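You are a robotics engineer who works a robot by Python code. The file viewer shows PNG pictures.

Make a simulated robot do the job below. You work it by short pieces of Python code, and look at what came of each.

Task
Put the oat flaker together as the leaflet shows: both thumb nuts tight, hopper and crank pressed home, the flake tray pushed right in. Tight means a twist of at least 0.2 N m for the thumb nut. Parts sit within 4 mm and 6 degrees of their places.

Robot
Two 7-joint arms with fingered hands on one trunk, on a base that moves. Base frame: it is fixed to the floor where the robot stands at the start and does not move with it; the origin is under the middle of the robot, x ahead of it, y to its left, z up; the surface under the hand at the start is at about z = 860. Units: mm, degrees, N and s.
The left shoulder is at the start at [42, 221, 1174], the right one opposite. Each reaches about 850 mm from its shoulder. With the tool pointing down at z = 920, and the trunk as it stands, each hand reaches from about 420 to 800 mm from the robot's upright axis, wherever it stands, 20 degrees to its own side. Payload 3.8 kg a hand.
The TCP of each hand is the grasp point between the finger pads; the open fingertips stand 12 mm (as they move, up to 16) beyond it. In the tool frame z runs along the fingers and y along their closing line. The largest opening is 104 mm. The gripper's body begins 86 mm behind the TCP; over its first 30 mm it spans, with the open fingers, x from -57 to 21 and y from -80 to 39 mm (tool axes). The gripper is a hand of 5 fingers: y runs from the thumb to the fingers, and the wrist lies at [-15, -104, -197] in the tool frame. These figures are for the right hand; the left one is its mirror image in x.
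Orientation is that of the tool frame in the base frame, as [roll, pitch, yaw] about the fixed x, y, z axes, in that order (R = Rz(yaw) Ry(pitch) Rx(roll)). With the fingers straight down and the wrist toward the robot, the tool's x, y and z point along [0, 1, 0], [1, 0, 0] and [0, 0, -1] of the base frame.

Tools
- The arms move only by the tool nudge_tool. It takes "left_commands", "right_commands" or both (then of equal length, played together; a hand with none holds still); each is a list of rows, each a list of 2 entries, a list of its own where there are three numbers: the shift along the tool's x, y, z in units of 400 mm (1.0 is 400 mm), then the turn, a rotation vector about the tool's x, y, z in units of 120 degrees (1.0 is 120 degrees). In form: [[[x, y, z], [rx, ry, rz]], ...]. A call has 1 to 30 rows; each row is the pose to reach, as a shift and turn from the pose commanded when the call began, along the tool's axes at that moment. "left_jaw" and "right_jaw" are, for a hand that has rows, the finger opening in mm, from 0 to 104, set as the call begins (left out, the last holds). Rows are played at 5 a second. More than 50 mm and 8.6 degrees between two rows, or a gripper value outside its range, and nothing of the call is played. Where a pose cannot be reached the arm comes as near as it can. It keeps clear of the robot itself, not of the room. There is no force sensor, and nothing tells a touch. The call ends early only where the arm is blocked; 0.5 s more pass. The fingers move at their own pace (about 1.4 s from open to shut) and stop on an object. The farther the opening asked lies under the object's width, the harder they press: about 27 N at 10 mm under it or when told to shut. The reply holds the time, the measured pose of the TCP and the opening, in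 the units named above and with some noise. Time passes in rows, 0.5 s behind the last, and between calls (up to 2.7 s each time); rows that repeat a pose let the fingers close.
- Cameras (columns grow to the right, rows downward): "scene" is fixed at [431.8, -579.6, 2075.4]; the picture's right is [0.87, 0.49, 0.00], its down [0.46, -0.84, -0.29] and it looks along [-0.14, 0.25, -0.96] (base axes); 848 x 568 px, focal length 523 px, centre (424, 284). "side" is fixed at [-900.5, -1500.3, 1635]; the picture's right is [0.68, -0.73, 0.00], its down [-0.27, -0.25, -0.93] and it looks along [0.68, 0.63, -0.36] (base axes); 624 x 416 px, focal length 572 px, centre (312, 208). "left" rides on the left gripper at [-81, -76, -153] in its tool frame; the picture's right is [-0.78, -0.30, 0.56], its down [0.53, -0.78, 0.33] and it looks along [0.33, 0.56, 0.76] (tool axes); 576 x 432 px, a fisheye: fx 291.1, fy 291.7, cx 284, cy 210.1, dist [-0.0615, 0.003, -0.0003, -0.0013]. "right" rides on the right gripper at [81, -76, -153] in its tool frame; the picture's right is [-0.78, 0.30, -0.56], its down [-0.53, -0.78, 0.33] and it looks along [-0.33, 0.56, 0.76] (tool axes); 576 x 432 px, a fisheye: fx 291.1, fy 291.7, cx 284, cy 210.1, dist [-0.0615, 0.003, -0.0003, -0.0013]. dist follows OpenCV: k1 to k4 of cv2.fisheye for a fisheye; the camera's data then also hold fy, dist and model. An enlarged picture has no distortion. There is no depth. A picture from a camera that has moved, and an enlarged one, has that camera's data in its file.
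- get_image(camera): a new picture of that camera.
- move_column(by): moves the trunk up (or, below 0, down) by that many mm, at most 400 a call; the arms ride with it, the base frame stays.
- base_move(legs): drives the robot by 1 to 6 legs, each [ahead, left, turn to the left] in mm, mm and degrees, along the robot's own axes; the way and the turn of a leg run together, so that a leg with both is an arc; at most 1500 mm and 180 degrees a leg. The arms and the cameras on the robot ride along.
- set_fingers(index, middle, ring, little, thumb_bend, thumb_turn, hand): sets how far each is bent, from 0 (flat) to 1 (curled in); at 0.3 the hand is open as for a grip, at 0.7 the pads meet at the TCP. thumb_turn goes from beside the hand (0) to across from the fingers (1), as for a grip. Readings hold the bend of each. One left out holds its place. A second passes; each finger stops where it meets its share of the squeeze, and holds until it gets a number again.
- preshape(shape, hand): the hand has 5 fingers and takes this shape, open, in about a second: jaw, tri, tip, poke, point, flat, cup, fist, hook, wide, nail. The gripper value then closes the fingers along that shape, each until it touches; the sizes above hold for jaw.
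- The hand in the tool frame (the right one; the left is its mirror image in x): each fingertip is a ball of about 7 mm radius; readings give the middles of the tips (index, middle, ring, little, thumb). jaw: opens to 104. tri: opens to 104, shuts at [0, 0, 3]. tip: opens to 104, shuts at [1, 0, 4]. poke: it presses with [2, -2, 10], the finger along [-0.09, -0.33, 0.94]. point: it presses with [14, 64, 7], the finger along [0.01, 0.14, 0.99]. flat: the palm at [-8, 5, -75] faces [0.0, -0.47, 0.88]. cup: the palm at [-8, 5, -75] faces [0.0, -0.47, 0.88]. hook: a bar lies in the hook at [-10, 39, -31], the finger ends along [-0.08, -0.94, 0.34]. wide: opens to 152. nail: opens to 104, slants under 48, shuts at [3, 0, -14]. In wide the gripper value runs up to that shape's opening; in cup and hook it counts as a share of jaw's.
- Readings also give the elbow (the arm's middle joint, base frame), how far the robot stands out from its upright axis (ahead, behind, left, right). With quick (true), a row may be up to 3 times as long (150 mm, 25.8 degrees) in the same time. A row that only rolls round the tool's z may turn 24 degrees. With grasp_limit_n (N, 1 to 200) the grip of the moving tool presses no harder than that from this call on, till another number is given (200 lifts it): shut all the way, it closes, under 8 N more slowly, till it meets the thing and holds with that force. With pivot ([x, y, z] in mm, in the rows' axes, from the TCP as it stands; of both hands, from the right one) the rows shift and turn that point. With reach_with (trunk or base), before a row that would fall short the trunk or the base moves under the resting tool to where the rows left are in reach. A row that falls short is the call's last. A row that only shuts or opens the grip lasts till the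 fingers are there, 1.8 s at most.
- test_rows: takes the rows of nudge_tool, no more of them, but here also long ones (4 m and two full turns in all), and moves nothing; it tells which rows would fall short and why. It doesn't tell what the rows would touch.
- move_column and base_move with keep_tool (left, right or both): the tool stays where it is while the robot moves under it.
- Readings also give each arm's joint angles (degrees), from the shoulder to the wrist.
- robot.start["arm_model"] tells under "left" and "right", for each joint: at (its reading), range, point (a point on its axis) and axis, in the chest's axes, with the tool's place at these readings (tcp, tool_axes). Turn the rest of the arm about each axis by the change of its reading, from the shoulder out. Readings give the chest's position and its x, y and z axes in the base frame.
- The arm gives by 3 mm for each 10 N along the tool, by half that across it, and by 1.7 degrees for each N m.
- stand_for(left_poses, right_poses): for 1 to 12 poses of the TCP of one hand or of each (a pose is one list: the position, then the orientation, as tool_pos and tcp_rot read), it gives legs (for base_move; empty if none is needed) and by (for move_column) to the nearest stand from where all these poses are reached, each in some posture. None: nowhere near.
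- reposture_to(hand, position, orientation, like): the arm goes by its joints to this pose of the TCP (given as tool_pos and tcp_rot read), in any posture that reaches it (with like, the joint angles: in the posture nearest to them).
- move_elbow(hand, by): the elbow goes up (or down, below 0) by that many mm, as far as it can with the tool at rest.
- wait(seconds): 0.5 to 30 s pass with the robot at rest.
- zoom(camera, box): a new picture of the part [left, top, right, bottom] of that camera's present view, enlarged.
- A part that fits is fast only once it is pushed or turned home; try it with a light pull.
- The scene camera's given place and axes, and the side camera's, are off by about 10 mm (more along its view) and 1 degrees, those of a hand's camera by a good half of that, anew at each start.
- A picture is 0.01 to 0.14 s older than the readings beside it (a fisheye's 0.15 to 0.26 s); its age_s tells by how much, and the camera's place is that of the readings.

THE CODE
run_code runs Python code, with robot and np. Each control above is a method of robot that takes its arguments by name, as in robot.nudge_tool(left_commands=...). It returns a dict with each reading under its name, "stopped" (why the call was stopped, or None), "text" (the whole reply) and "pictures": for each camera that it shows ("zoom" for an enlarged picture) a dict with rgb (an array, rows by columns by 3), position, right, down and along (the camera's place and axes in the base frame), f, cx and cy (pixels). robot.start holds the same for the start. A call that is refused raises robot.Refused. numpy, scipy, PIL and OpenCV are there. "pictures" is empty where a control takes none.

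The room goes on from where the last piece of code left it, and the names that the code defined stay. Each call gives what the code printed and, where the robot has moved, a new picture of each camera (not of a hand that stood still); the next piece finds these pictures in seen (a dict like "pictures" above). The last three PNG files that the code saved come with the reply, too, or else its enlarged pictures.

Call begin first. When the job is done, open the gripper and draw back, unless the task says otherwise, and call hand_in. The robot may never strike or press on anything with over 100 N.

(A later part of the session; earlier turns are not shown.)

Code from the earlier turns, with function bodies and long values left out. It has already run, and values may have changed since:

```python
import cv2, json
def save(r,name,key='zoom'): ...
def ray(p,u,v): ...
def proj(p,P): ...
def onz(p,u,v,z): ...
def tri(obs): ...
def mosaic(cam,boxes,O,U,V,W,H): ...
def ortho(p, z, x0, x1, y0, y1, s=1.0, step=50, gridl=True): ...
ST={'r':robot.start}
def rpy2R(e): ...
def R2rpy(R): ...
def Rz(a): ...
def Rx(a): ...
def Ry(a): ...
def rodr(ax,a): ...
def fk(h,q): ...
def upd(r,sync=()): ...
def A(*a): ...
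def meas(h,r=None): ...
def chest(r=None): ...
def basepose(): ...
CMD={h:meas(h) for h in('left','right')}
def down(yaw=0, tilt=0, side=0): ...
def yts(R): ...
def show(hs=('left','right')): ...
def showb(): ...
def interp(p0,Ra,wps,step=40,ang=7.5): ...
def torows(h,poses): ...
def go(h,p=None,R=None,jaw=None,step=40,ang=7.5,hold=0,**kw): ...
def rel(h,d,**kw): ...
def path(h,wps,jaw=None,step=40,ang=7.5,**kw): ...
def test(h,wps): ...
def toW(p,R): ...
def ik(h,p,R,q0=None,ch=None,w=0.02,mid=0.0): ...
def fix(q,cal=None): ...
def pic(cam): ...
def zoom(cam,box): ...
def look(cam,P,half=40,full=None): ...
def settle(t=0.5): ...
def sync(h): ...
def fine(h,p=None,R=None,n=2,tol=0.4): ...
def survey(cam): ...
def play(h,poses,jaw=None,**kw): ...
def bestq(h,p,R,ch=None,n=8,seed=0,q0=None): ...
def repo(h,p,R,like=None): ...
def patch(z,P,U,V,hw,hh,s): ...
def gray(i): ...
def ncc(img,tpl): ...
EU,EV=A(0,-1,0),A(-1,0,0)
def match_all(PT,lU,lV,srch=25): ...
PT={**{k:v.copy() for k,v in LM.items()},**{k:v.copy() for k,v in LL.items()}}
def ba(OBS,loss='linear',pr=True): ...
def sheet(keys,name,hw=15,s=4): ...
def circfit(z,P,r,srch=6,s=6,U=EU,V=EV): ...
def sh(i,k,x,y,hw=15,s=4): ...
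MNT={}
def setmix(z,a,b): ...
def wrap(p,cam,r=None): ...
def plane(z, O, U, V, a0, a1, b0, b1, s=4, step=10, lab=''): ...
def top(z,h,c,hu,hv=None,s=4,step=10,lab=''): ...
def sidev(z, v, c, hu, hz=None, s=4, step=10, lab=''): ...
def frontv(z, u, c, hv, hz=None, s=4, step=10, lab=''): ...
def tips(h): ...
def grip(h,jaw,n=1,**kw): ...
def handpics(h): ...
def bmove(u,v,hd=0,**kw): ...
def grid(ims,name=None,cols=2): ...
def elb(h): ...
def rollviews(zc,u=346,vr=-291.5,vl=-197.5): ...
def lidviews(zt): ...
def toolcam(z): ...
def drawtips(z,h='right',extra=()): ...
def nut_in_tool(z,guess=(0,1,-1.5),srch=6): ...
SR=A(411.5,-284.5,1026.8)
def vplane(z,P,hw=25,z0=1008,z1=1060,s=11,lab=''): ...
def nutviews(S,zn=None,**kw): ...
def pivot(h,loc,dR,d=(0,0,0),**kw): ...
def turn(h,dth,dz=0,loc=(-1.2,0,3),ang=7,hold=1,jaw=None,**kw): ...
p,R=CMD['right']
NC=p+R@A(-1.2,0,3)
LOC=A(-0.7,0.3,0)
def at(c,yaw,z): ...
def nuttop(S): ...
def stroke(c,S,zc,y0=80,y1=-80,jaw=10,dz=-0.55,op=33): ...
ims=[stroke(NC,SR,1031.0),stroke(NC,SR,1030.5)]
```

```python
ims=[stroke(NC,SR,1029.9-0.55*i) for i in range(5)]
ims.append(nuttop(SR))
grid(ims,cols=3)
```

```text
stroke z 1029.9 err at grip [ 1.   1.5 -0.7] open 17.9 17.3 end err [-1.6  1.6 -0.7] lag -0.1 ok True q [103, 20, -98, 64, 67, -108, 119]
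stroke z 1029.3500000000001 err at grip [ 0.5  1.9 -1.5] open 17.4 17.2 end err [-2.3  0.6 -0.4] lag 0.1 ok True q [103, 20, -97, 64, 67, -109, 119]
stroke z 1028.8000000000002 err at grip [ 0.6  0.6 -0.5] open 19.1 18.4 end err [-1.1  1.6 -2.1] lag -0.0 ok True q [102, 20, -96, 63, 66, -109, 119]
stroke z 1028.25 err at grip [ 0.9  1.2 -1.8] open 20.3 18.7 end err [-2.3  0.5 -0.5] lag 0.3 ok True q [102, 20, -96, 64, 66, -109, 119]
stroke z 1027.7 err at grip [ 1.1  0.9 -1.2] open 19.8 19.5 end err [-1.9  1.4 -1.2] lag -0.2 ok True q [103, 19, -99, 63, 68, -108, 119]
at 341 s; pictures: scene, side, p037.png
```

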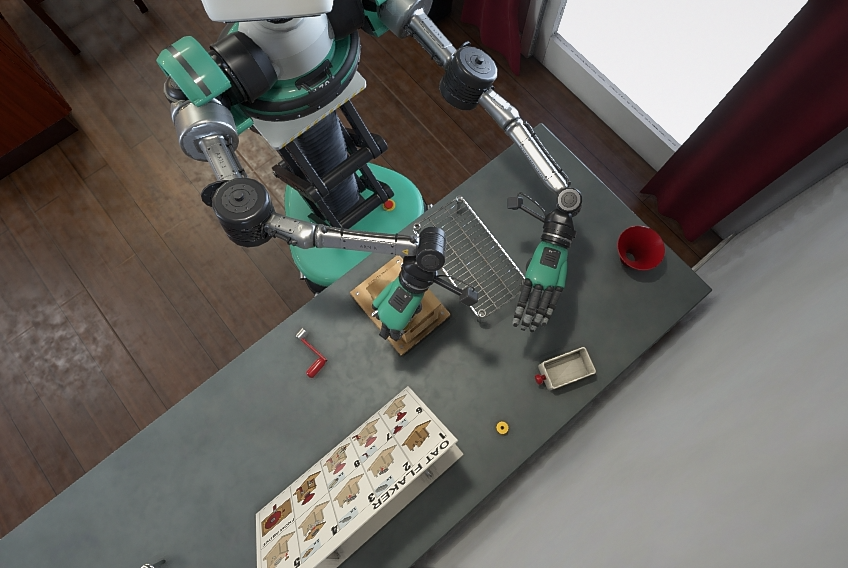

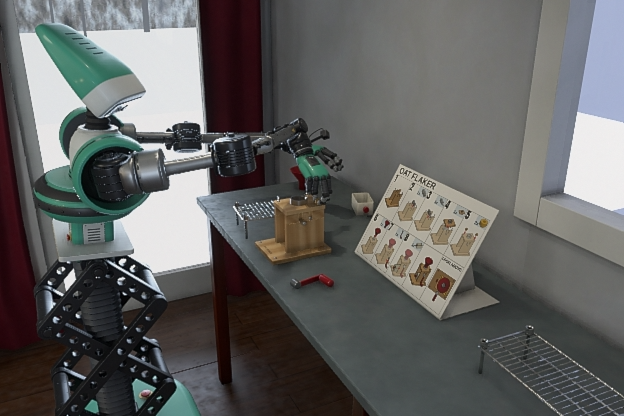

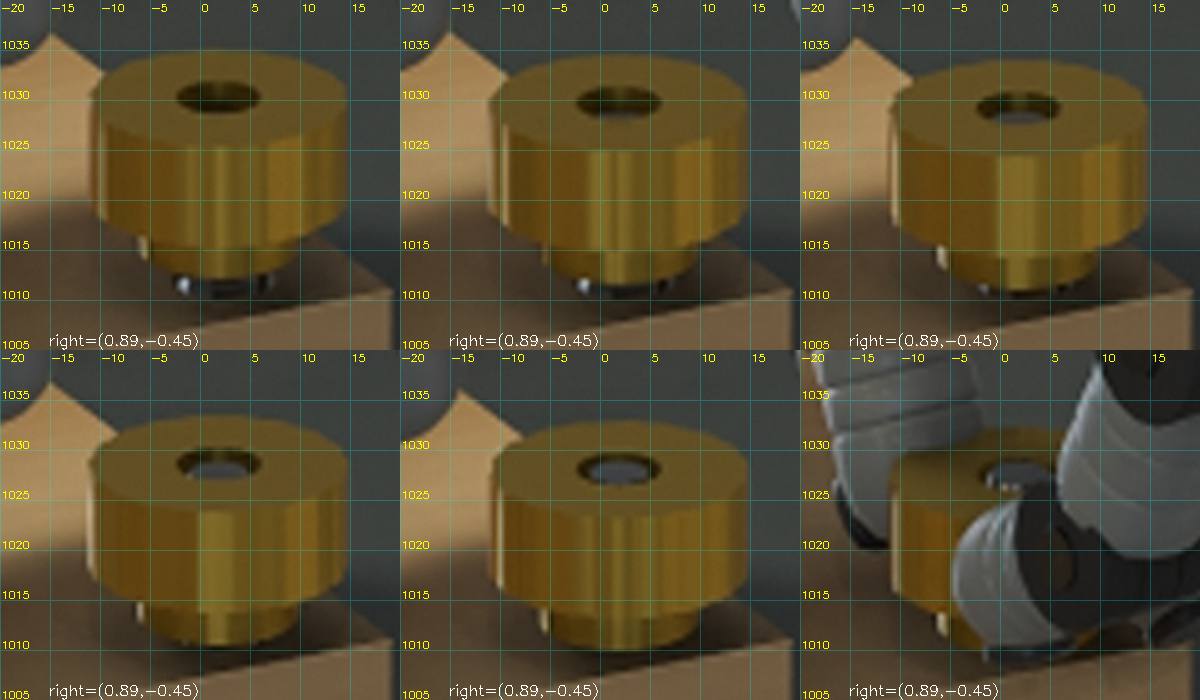

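```python
def lobes(S,ztop,n=None,ret=False):
    z=look('right',A(S[0],S[1],ztop),25); P,c=circfit(z,A(S[0],S[1],ztop),12.7,4,s=8)
    th=np.radians(np.arange(0,360,1.0)); rr=np.arange(11,14.5,0.04)
    G=P+rr[None,:,None]*np.stack([np.cos(th),np.sin(th),0*th],-1)[:,None,:]
    uv=proj(z,G).astype(np.float32); im=cv2.remap(cv2.GaussianBlur(z['rgb'],(0,0),0.8),uv[...,0],uv[...,1],cv2.INTER_LINEAR).astype(float)
    g=np.linalg.norm(im[:,6:]-im[:,:-6],axis=2); g2=cv2.GaussianBlur(g,(0,0),1.0); k=g2.argmax(1); r=rr[k+3]; w=g2.max(1)
    from scipy.ndimage import median_filter,gaussian_filter1d
    base=gaussian_filter1d(median_filter(r,25,mode='wrap'),6,mode='wrap'); e=r-base; ok=(abs(e)<0.35)&(abs(r-12.7)<0.9)&(w>8)
    sp={m:np.sum(e[ok]*np.exp(1j*m*th[ok]))/ok.sum() for m in range(10,30)}
    m=n or max(sp,key=lambda m:abs(sp[m]))
    return m,round(float(np.degrees(np.angle(sp[m]))/m),1),round(float(abs(sp[m])),3),int(ok.sum()),z
def regrip(c,zc,y0=80,jaw=10,op=33):
    grip('right',op,2); p,R=CMD['right']; y=yts(R)[0]
    go('right',p+A(0,0,18),R,step=9)
    ps=[at(c,a,zc+18) for a in np.linspace(y,y0,max(2,int(abs(y-y0)/20)+2))]
    play('right',interp(*CMD['right'],[ps[0]])+ps[1:]+[ps[-1]]); go('right',*at(c,y0,zc),step=6,hold=1)
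    grip('right',jaw,2)
def steps(S,ztop,n,d=-15,dz=-0.04,m=None):
    for i in range(n):
        turn('right',d,dz,loc=LOC,ang=5); p,R=meas('right'); y=yts(CMD['right'][1])[0]; L=lobes(S,ztop,m)
        t=np.array(ST['r']['right_fingertips'])[[0,1,4],:2].round().astype(int).tolist()
        print('yaw',round(y),'lag',round(yts(R)[0]-y,2),'err',(p-CMD['right'][0]).round(1),'open',ST['r']['right_opening'],'lobes',L[:4],t)
    return L[4]
regrip(NC,1027.3); L=lobes(SR,1027.5); print(L[:4])
z=steps(SR,1027.3,6)
grid([top(L[4],1027.5,SR,20,20,12,5),top(z,1027.3,SR,20,20,12,5)],cols=2)
```

```text
(18, -2.7, 0.06, 302)
yaw 65 lag 0.0 err [-0.9  1.4 -0.1] open 17.6 lobes (18, 5.8, 0.053, 307) [[8, 14], [-9, 15], [0, -17]]
yaw 50 lag -0.1 err [-1.   1.5 -0.1] open 17.1 lobes (18, 8.8, 0.037, 158) [[8, 14], [-9, 15], [0, -17]]
yaw 35 lag 0.0 err [-1.1  1.4  0.1] open 16.7 lobes (18, -4.6, 0.053, 302) [[8, 14], [-8, 16], [0, -17]]
yaw 20 lag 0.1 err [-0.9  1.4  0.1] open 16.6 lobes (18, -1.0, 0.046, 308) [[8, 13], [-9, 14], [0, -17]]
yaw 5 lag -0.2 err [-0.6  1.4 -1.2] open 16.6 lobes (18, 4.0, 0.053, 304) [[8, 15], [-8, 15], [0, -17]]
yaw -10 lag 0.3 err [-0.7  1.2 -1.3] open 17.5 lobes (18, 9.7, 0.047, 292) [[8, 14], [-8, 15], [0, -17]]
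at 356 s; pictures: scene, right, side, p038.png
```

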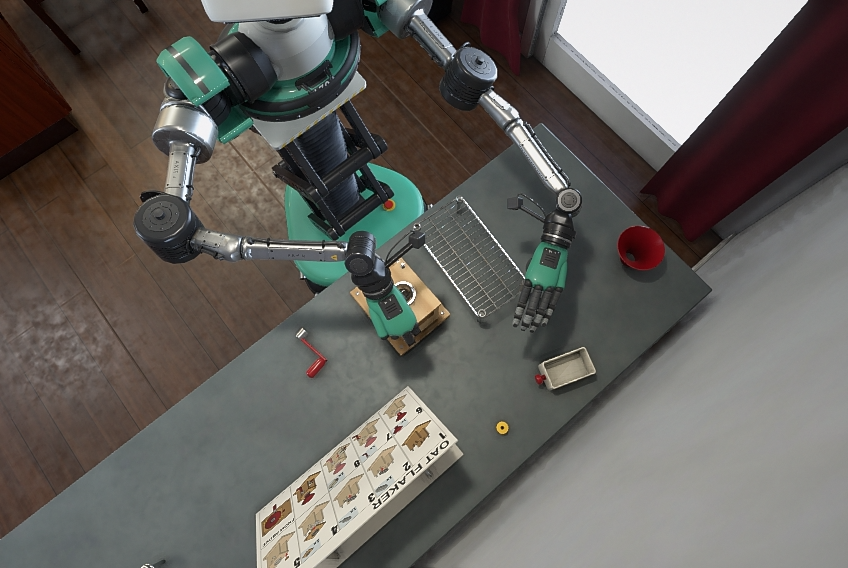

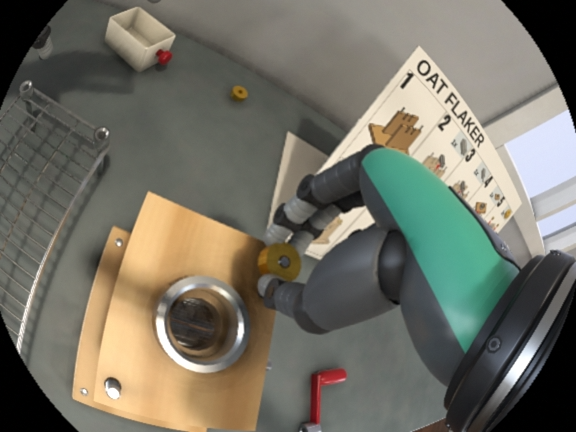

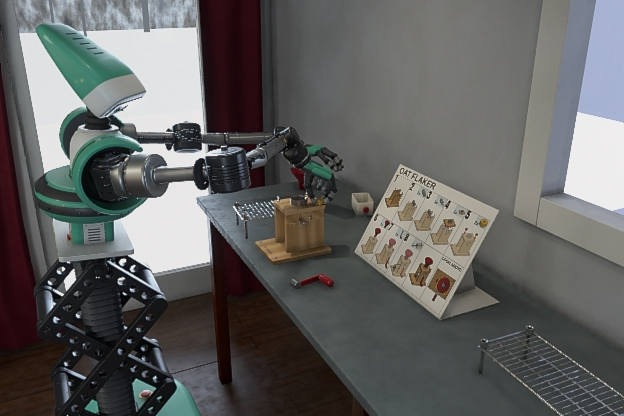

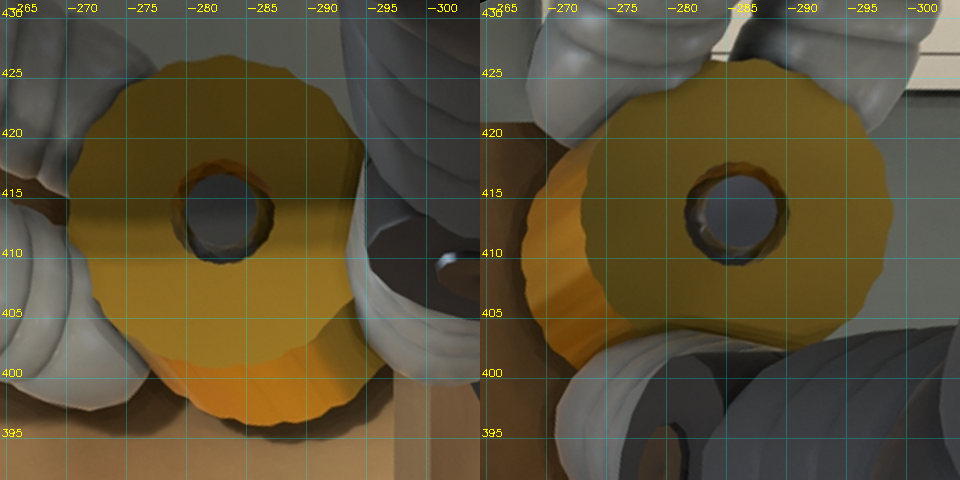

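```python
z=steps(SR,1027.1,7,-10,-0.03,18)
grid([top(z,1027.1,SR,20,20,12,5),nuttop(SR)],cols=2)
```

```text
yaw -20 lag -0.1 err [-0.7  1.2 -0.9] open 17.3 lobes (18, -0.4, 0.046, 314) [[9, 14], [-8, 15], [0, -17]]
yaw -30 lag -0.1 err [ 1.2  1.3 -2.3] open 17.7 lobes (18, 8.9, 0.053, 301) [[8, 14], [-8, 15], [0, -17]]
yaw -40 lag -0.1 err [ 1.4  1.1 -2.2] open 17.0 lobes (18, -0.4, 0.051, 292) [[8, 14], [-8, 15], [0, -17]]
yaw -50 lag -0.2 err [ 1.5  1.1 -1.9] open 16.2 lobes (18, -9.4, 0.052, 303) [[8, 14], [-9, 17], [0, -17]]
yaw -60 lag 0.1 err [ 1.5  1.1 -1.9] open 16.6 lobes (18, -0.6, 0.05, 289) [[8, 14], [-9, 17], [0, -17]]
yaw -70 lag 0.4 err [ 1.3  1.3 -2.2] open 18.2 lobes (18, -9.7, 0.039, 289) [[9, 14], [-8, 17], [0, -16]]
yaw -80 lag 0.2 err [ 0.8  1.7 -1.5] open 17.3 lobes (18, -1.3, 0.04, 246) [[9, 14], [-9, 17], [0, -16]]
at 363 s; pictures: scene, right, side, p039.png
```

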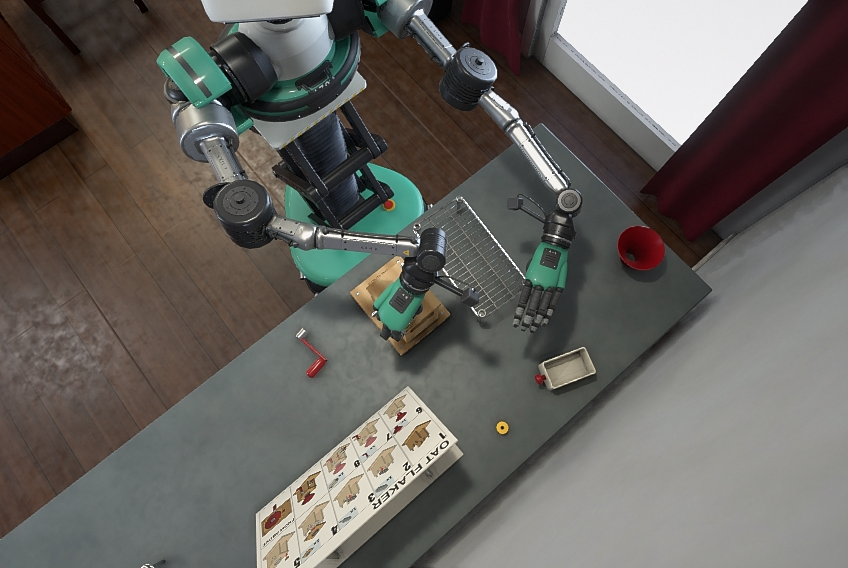

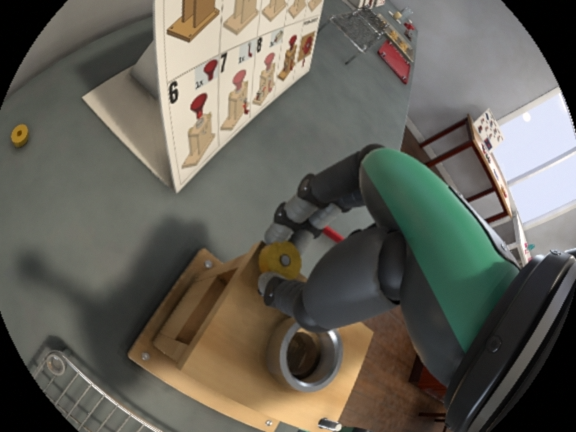

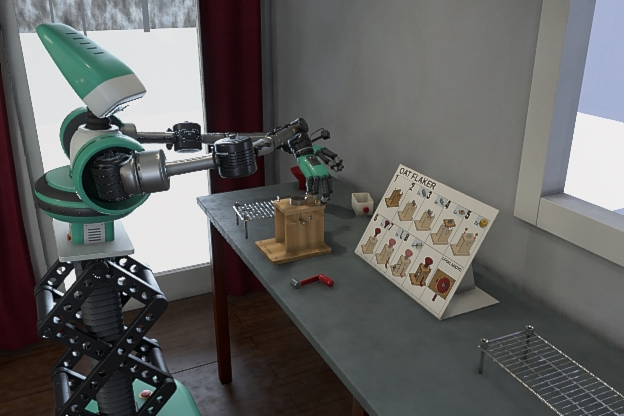

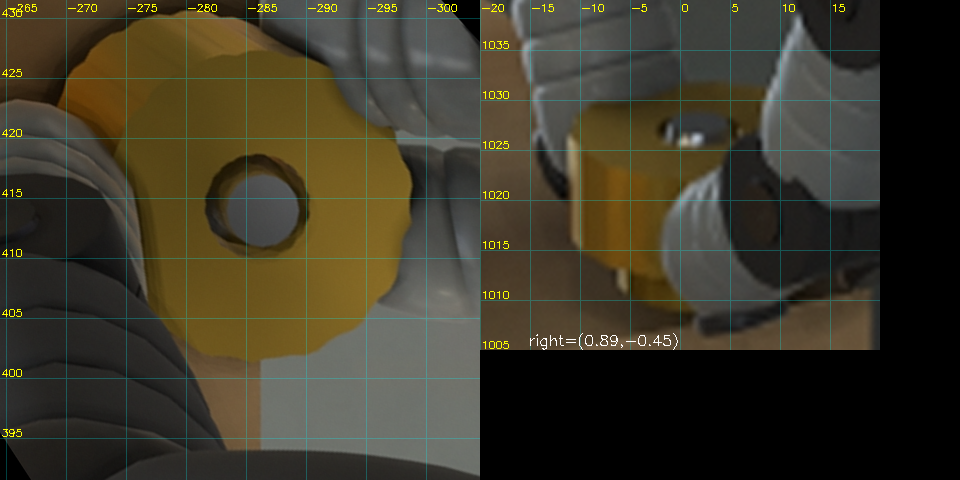

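```python
regrip(NC,1027.0,60,jaw=5); L=lobes(SR,1027,18); print(L[:4])
z=steps(SR,1027,8,-8,-0.02,18)
grid([top(z,1027,SR,20,20,12,5),nuttop(SR)],cols=2)
```

```text
(18, -3.4, 0.036, 253)
yaw 52 lag 0.1 err [-1.4  1.9 -0.4] open 12.0 lobes (18, -8.3, 0.049, 262) [[10, 12], [-10, 15], [1, -17]]
yaw 44 lag 0.2 err [-1.3  2.3 -0.4] open 12.4 lobes (18, 3.3, 0.048, 255) [[8, 12], [-10, 14], [1, -17]]
yaw 36 lag 0.3 err [ 0.2  1.8 -1.9] open 12.9 lobes (18, -4.7, 0.049, 253) [[8, 12], [-10, 14], [1, -17]]
yaw 28 lag -0.2 err [ 0.6  1.9 -1.9] open 12.8 lobes (18, 7.2, 0.052, 263) [[8, 12], [-10, 14], [1, -17]]
yaw 20 lag -0.2 err [-0.6  2.5 -0.5] open 12.9 lobes (18, -0.8, 0.039, 268) [[8, 12], [-10, 14], [1, -17]]
yaw 12 lag -0.1 err [-0.3  2.2 -0.6] open 13.0 lobes (18, -8.7, 0.057, 269) [[9, 12], [-9, 14], [1, -17]]
yaw 4 lag -0.1 err [-0.3  2.3 -0.7] open 13.2 lobes (18, 5.4, 0.043, 268) [[9, 12], [-8, 15], [0, -17]]
yaw -4 lag -0.1 err [ 1.1  0.8 -0.5] open 12.1 lobes (18, -2.0, 0.044, 265) [[10, 11], [-7, 14], [0, -17]]
at 378 s; pictures: scene, right, side, p040.png
```

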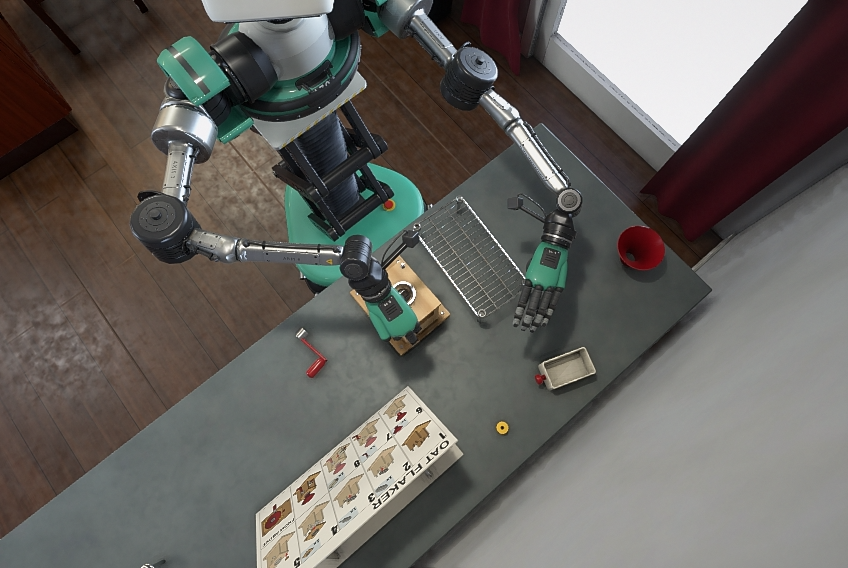

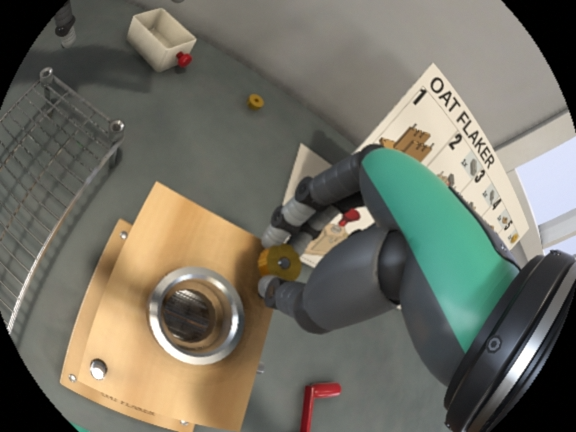

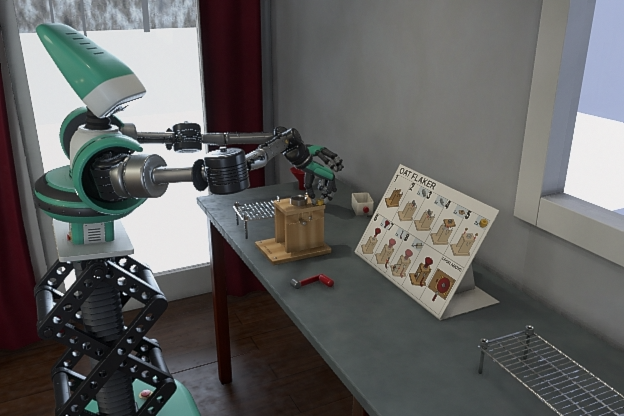

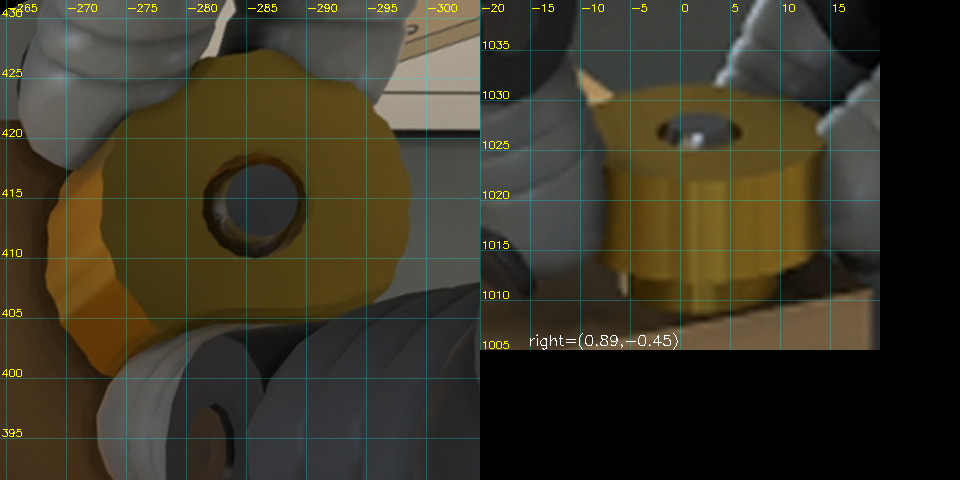

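```python
z=steps(SR,1026.8,7,-8,-0.01,18)
grid([top(z,1026.8,SR,20,20,12,5),nuttop(SR)],cols=2)
```

```text
yaw -12 lag -0.2 err [ 1.1  0.9 -0.5] open 12.5 lobes (18, 9.6, 0.044, 262) [[10, 12], [-9, 14], [-1, -16]]
yaw -20 lag -0.2 err [ 1.2  0.8 -0.5] open 12.5 lobes (18, 2.0, 0.045, 262) [[10, 12], [-9, 14], [0, -17]]
yaw -28 lag 0.2 err [ 1.2  0.6 -0.5] open 12.4 lobes (18, -6.3, 0.053, 259) [[10, 12], [-9, 14], [0, -17]]
yaw -36 lag 0.2 err [ 1.6  1.1 -0.8] open 12.4 lobes (18, 5.4, 0.056, 256) [[10, 12], [-9, 14], [0, -17]]
yaw -44 lag 0.1 err [ 0.3 -0.7 -1.8] open 12.2 lobes (18, -3.3, 0.071, 251) [[10, 12], [-7, 15], [1, -17]]
yaw -52 lag -0.1 err [ 0.3 -0.7 -1.8] open 12.3 lobes (18, 8.6, 0.068, 242) [[10, 12], [-7, 15], [1, -17]]
yaw -60 lag -0.1 err [ 0.4 -0.5 -1.9] open 12.3 lobes (18, 2.4, 0.064, 230) [[10, 12], [-7, 15], [1, -17]]
at 384 s; pictures: scene, right, side, p041.png
```

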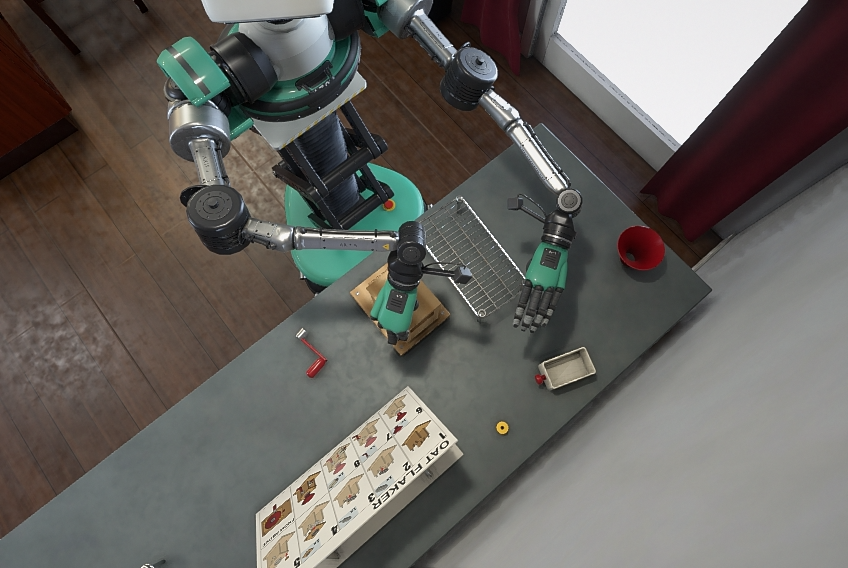

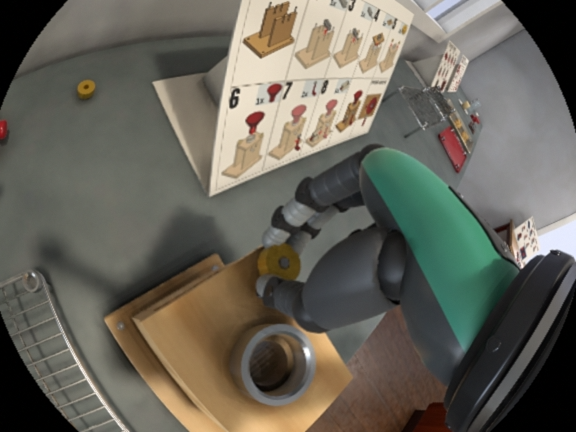

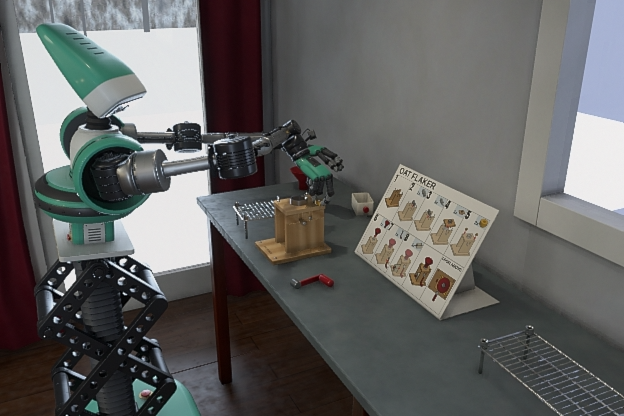

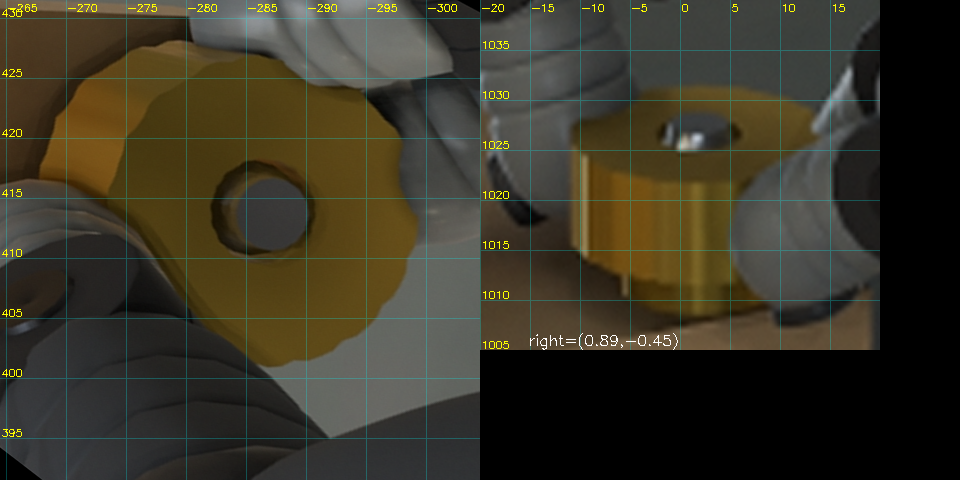

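```python
z=steps(SR,1026.6,2,-8,-0.01,18)
regrip(NC,1026.9,60,jaw=8); L=lobes(SR,1026.5,18); print(L[:4])
z=steps(SR,1026.5,8,-8,-0.01,18)
grid([top(z,1026.5,SR,20,20,12,5),nuttop(SR),vplane(look('left',SR,35),SR,20,1005,1040,12)],cols=3)
```

```text
yaw -68 lag 0.0 err [ 0.5 -0.4 -1.8] open 12.3 lobes (18, -4.8, 0.06, 227) [[10, 12], [-7, 15], [0, -16]]
yaw -76 lag 0.1 err [ 0.3 -0.6 -2. ] open 12.3 lobes (18, 9.0, 0.048, 234) [[10, 12], [-7, 15], [0, -16]]
(18, 9.0, 0.05, 275)
yaw 52 lag 0.3 err [-0.5 -0.8 -2.7] open 17.8 lobes (18, 8.6, 0.061, 263) [[9, 14], [-9, 16], [-2, -16]]
yaw 44 lag 0.1 err [-1.8 -1.3 -3. ] open 18.1 lobes (18, 7.1, 0.048, 284) [[9, 14], [-9, 16], [-3, -15]]
yaw 36 lag 0.2 err [-1.7 -1.4 -2.9] open 18.0 lobes (18, -1.3, 0.049, 269) [[9, 14], [-9, 16], [-2, -16]]
yaw 28 lag 0.5 err [-1.7 -1.  -2.8] open 18.1 lobes (18, 7.4, 0.03, 272) [[8, 14], [-9, 16], [0, -15]]
yaw 20 lag 0.6 err [-1.8  1.  -2.2] open 18.1 lobes (18, -1.3, 0.005, 250) [[8, 14], [-9, 16], [0, -15]]
yaw 12 lag 0.4 err [-2.   1.5 -2.1] open 18.1 lobes (18, -4.6, 0.02, 261) [[8, 14], [-9, 16], [-1, -16]]
yaw 4 lag 0.6 err [-2.4  1.1 -1.5] open 18.1 lobes (18, -9.1, 0.035, 249) [[8, 14], [-9, 16], [-1, -16]]
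yaw -4 lag 0.6 err [-2.2  1.3 -1.4] open 18.0 lobes (18, 4.2, 0.047, 256) [[8, 14], [-9, 16], [-1, -16]]
at 399 s; pictures: scene, right, side, p042.png
```

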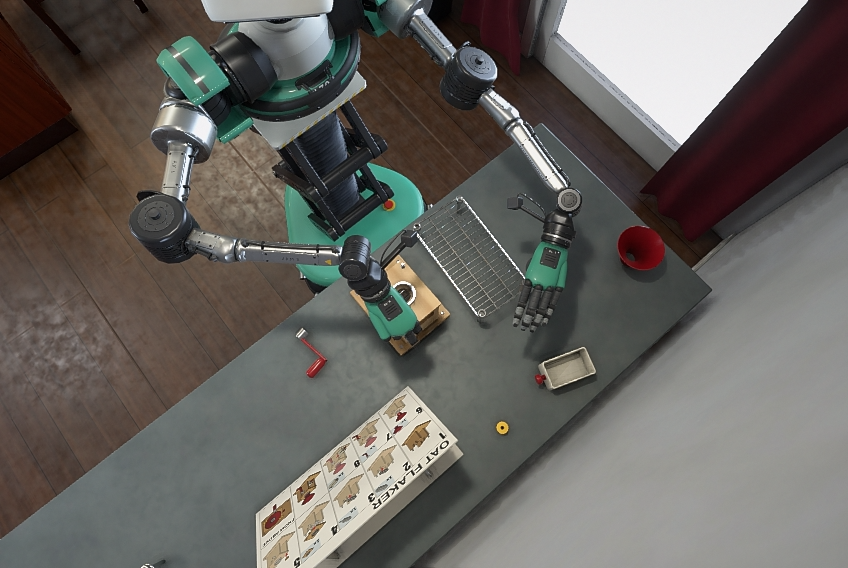

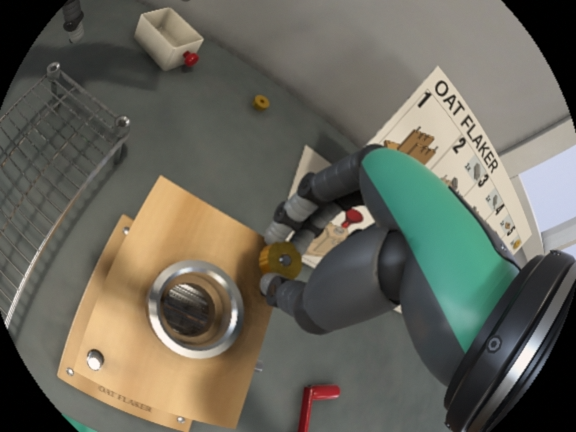

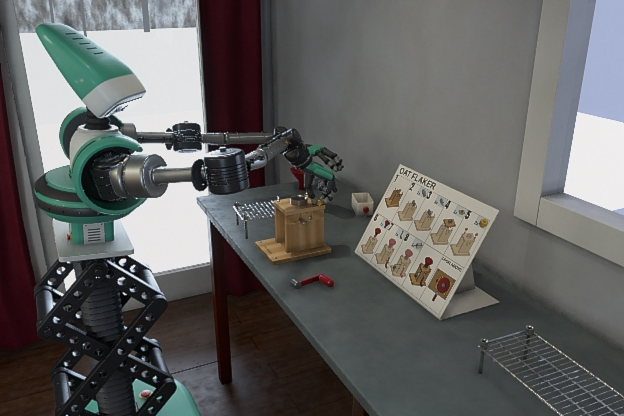

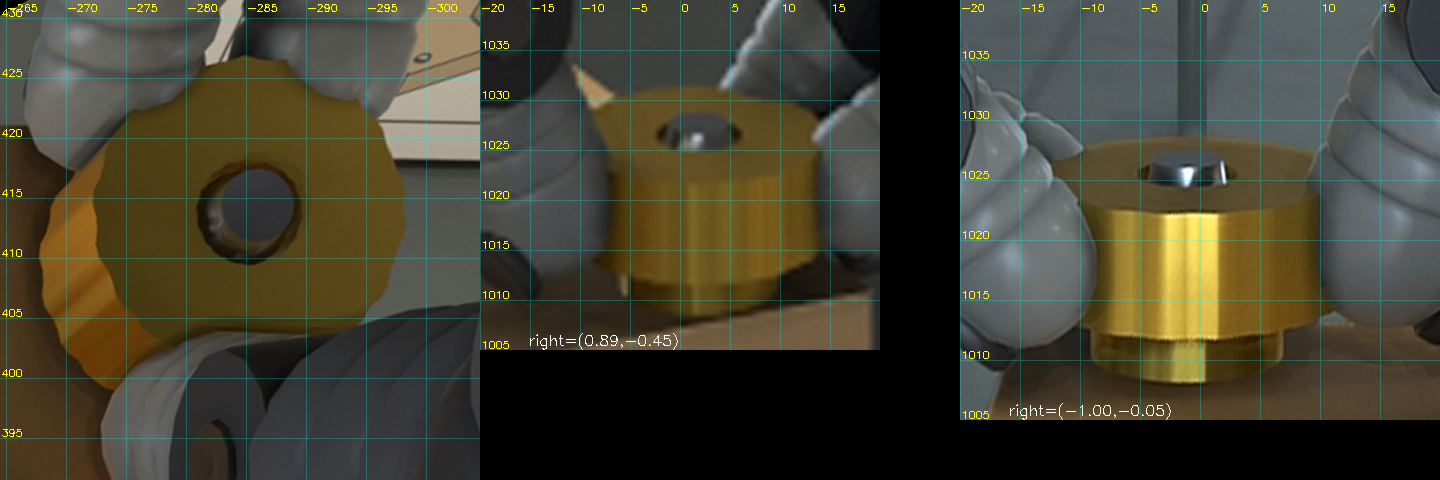

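```python
def steps(S,ztop,n,d=-15,dz=-0.04,m=18):
    ims=[]
    for i in range(n):
        turn('right',d,dz,loc=LOC,ang=4); p,R=meas('right'); y=yts(CMD['right'][1])[0]; L=lobes(S,ztop,m)
        t=np.array(ST['r']['right_fingertips'])[[0,1,4],:2].round().astype(int).tolist()
        lagc=yts(L[4]['Mg']@MNT['right'][1].T)[0]-y
        print('yaw',round(y),'lag',round(yts(R)[0]-y,2),round(lagc,2),'err',(p-CMD['right'][0]).round(1),'open',ST['r']['right_opening'],'lobes',L[:4],t)
        P,c=circfit(L[4],A(S[0],S[1],ztop),12.7,4,s=8); im=patch(L[4],P,EU,EV,16,16,13).copy()
        for a in range(0,360,20):
            v=A(-np.sin(np.radians(a)),-np.cos(np.radians(a))); cv2.line(im,tuple((208+v*13*13.6).astype(int).tolist()),tuple((208+v*13*15).astype(int).tolist()),(0,255,255),1)
        ims.append(im)
    grid(ims,cols=4)
steps(SR,1026.4,8,-6,0)
```

```text
yaw -10 lag 0.7 0.45 err [-2.3  1.6 -1.3] open 18.0 lobes (18, -0.3, 0.049, 248) [[8, 14], [-9, 16], [-1, -16]]
yaw -16 lag 0.9 0.76 err [-0.9  2.3 -1.7] open 18.0 lobes (18, -3.1, 0.049, 254) [[9, 14], [-9, 16], [-2, -16]]
yaw -22 lag 1.0 0.91 err [-0.8  2.5 -1.6] open 18.0 lobes (18, -9.9, 0.054, 237) [[9, 14], [-9, 16], [-1, -16]]
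yaw -28 lag -0.1 -0.04 err [ 5.6  0.6 -0.9] open 10.4 lobes (18, 8.8, 0.016, 172) [[8, 10], [-9, 10], [13, 5]]
yaw -34 lag -0.2 -0.24 err [ 5.5  1.1 -0.4] open 8.7 lobes (18, -9.9, 0.022, 151) [[9, 12], [-8, 12], [13, 4]]
yaw -40 lag -0.1 -0.17 err [6.  1.  0.7] open 8.6 lobes (18, 4.4, 0.013, 145) [[8, 11], [-9, 13], [12, 3]]
yaw -46 lag 0.1 0.06 err [4.6 1.5 2.8] open 9.6 lobes (18, -2.2, 0.02, 145) [[8, 10], [-9, 13], [12, 1]]
yaw -52 lag 0.1 -0.04 err [4.5 1.4 3. ] open 9.6 lobes (18, 9.1, 0.035, 151) [[8, 10], [-10, 15], [12, 1]]
at 406 s; pictures: scene, right, side, p043.png
```

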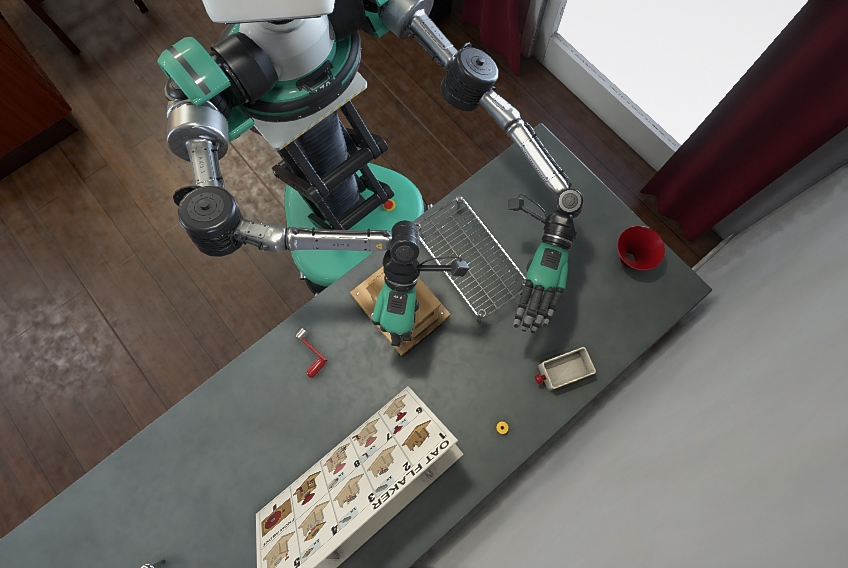

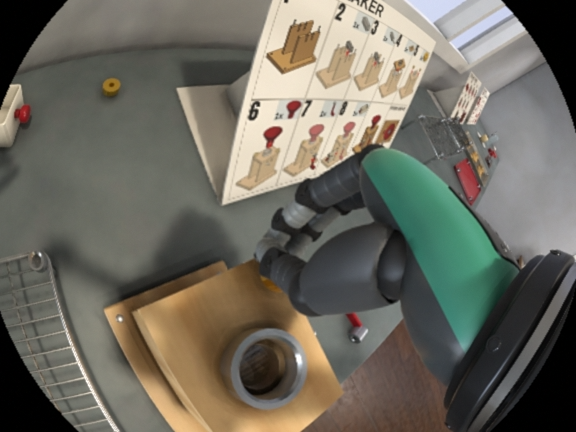

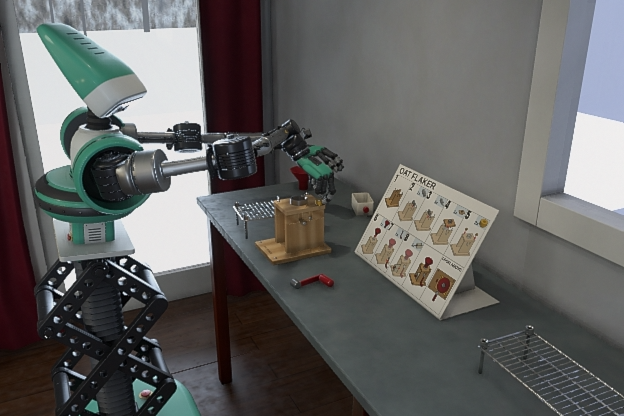

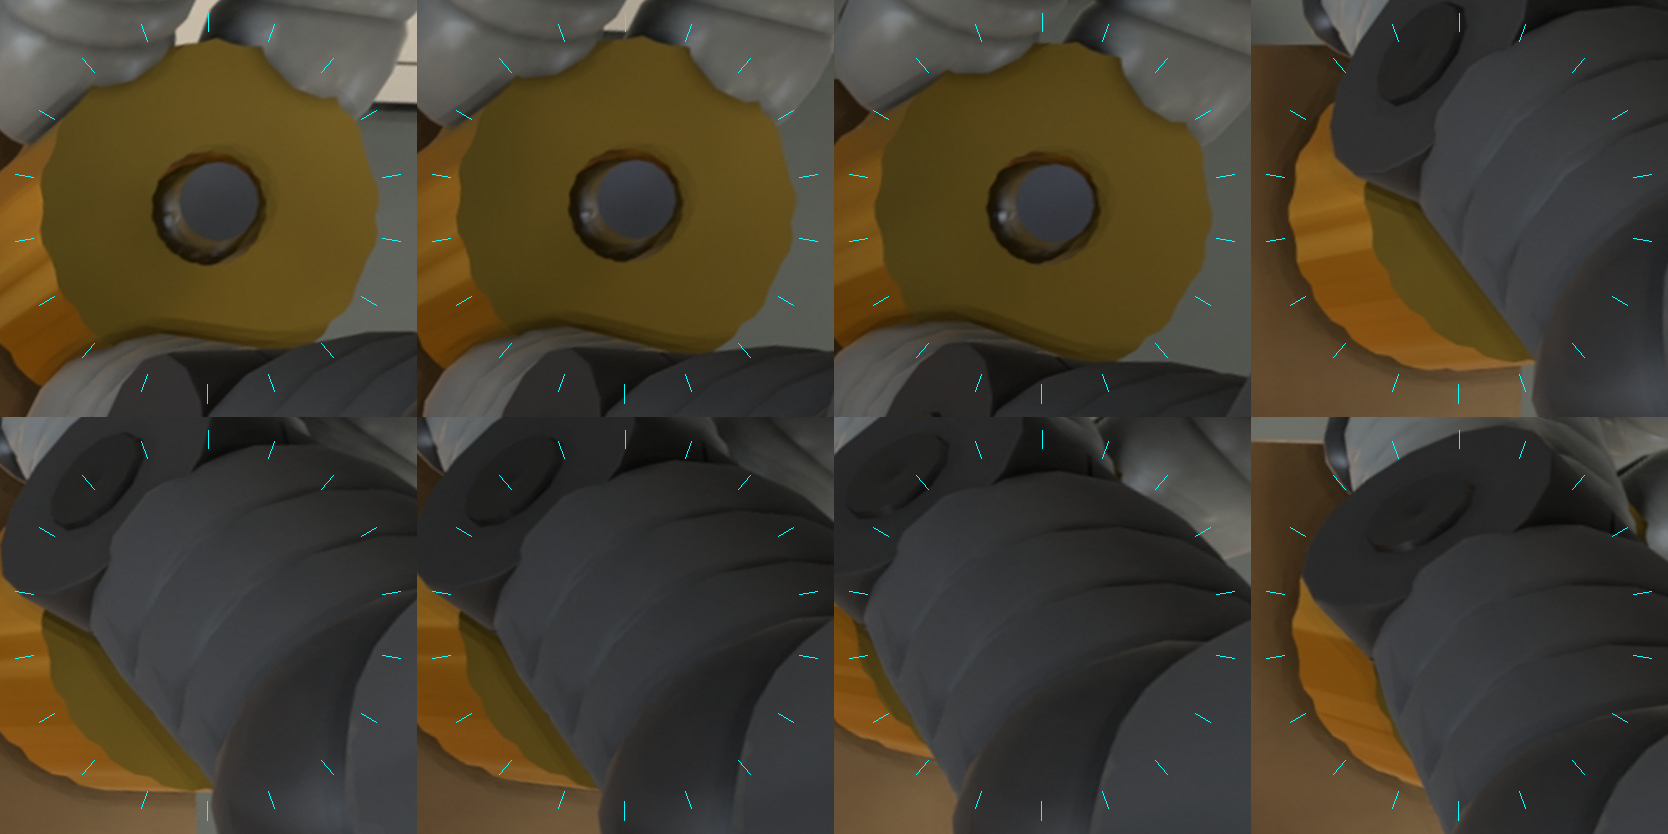

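```python
rel('right',(0,0,22),step=6,jaw=33,hold=3); tips('right')
go('right',SR+A(-10,-30,70),down(-10),jaw=42,step=20); tips('right'); show('right')
L=lobes(SR,1026.4,18); print(L[:4])
grid([nuttop(SR),vplane(look('left',SR,35),SR,20,1005,1040,10),top(look('scene',(362,-244,1012),80),1012,(362,-244),72,60,4)],cols=3)
```

```text
right tri open 33.3 bend [0.57, 0.57, 0.95, 0.96, 0.57, 1.0] tips [[8.5, 22.8, 4.2], [-6.5, 24.0, 2.9], [-25.3, -6.7, -55.2], [-36.4, -9.2, -62.3], [0.1, -25.5, 3.4]]
right tri open 40.5 bend [0.54, 0.54, 0.95, 0.96, 0.56, 1.0] tips [[9.5, 27.3, 4.5], [-8.4, 28.1, 4.0], [-25.3, -6.7, -55.2], [-36.4, -9.2, -62.3], [0.1, -28.2, 2.7]]
right pos [ 400.8 -313.2 1096.6] yts [-10.1   0.2   0. ] open 40.5 err [-0.7  1.3 -0.2] [-0.  -0.2 -0.1] q [111, 49, -94, 94, 69, -76, 58]
(18, 9.7, 0.058, 350)
at 410 s; pictures: scene, right, side, p044.png
```

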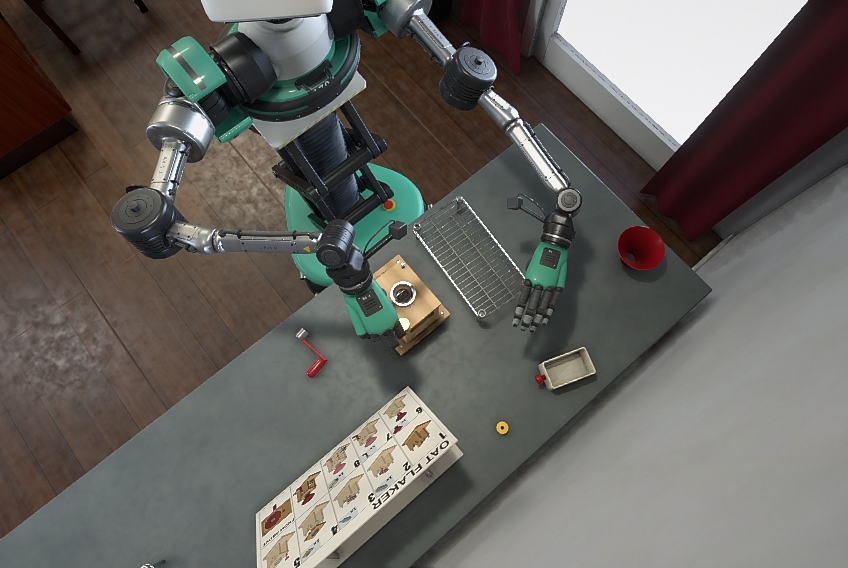

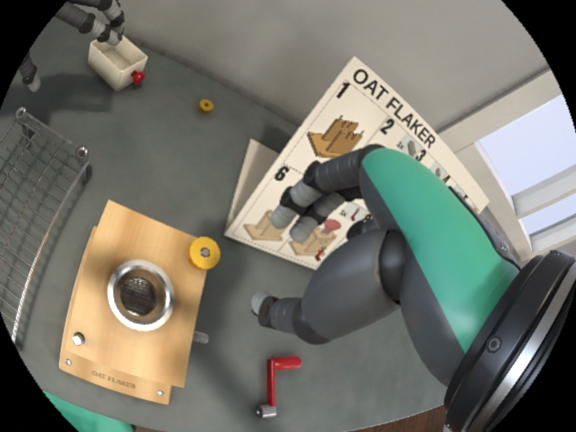

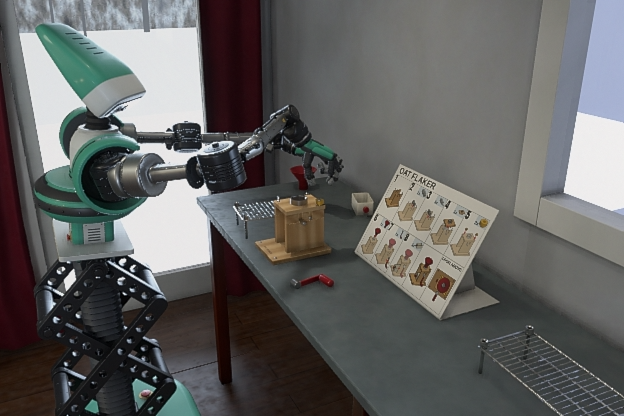

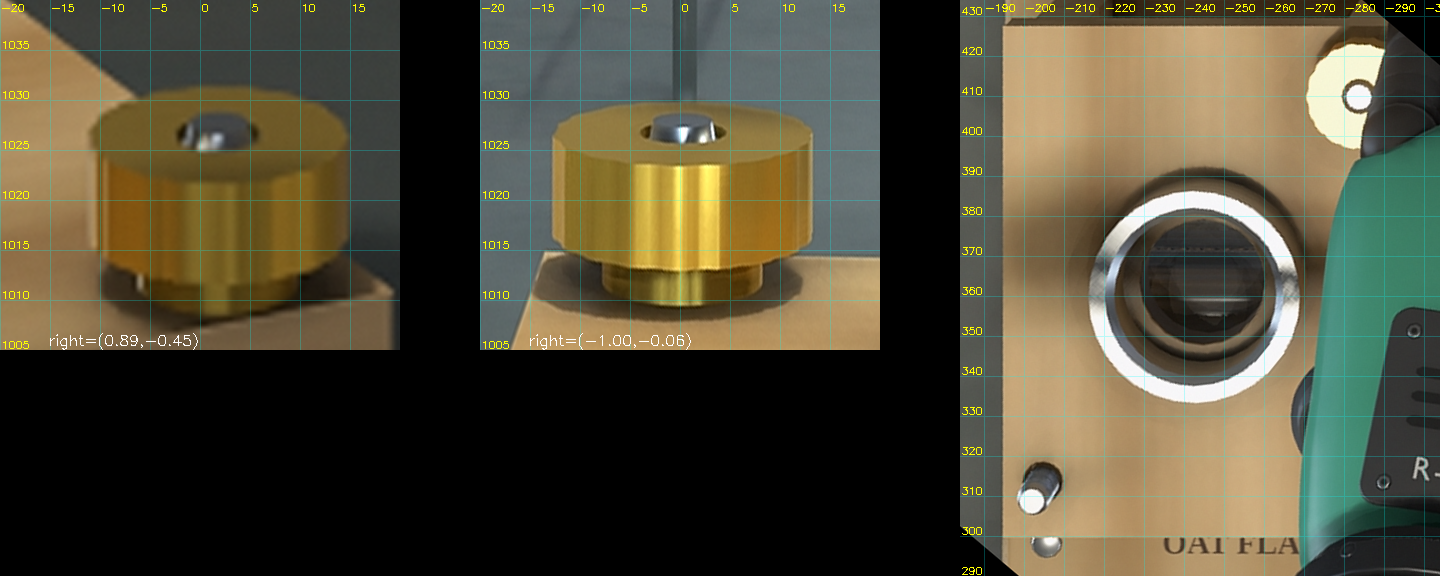

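```python
path('left',[((360,70,1130),down(-40,25)),((200,150,1200),down(-10,15))])
go('right',(380,-220,1130),down(-15))
bmove(-40,-50,0)
N1=PT['N1']; Rg=down(-15)
print(test('right',[((N1[0],N1[1]+20,1080),Rg),((N1[0],N1[1],960),Rg),((N1[0],N1[1],874),Rg)]).split('\n')[0])
q,e=bestq('right',(N1[0],N1[1],874),Rg,q0=ST['r']['right_joint angles']); cp,cR=chest(); print(q,e,(cp+fk('right',q)[2]@cR.T).round())
```

```text
base [-46.4 -50.8   0.4] chest [ -45.6  -50.5 1200.6] trunk [-273.0, 184.0] t 417.0
every row is in reach
[ 80.04  10.33 -75.26  25.09  50.28 -50.56  39.28] 0.009972424624635436 [[  -5. -202. 1197.]
 [  -4. -271. 1197.]
 [  79. -286. 1175.]
 [ 280. -293. 1128.]
 [ 387. -294. 1104.]
 [ 600. -238. 1071.]
 [ 632. -247. 1027.]]
at 417 s; pictures: scene, right, left, side
```

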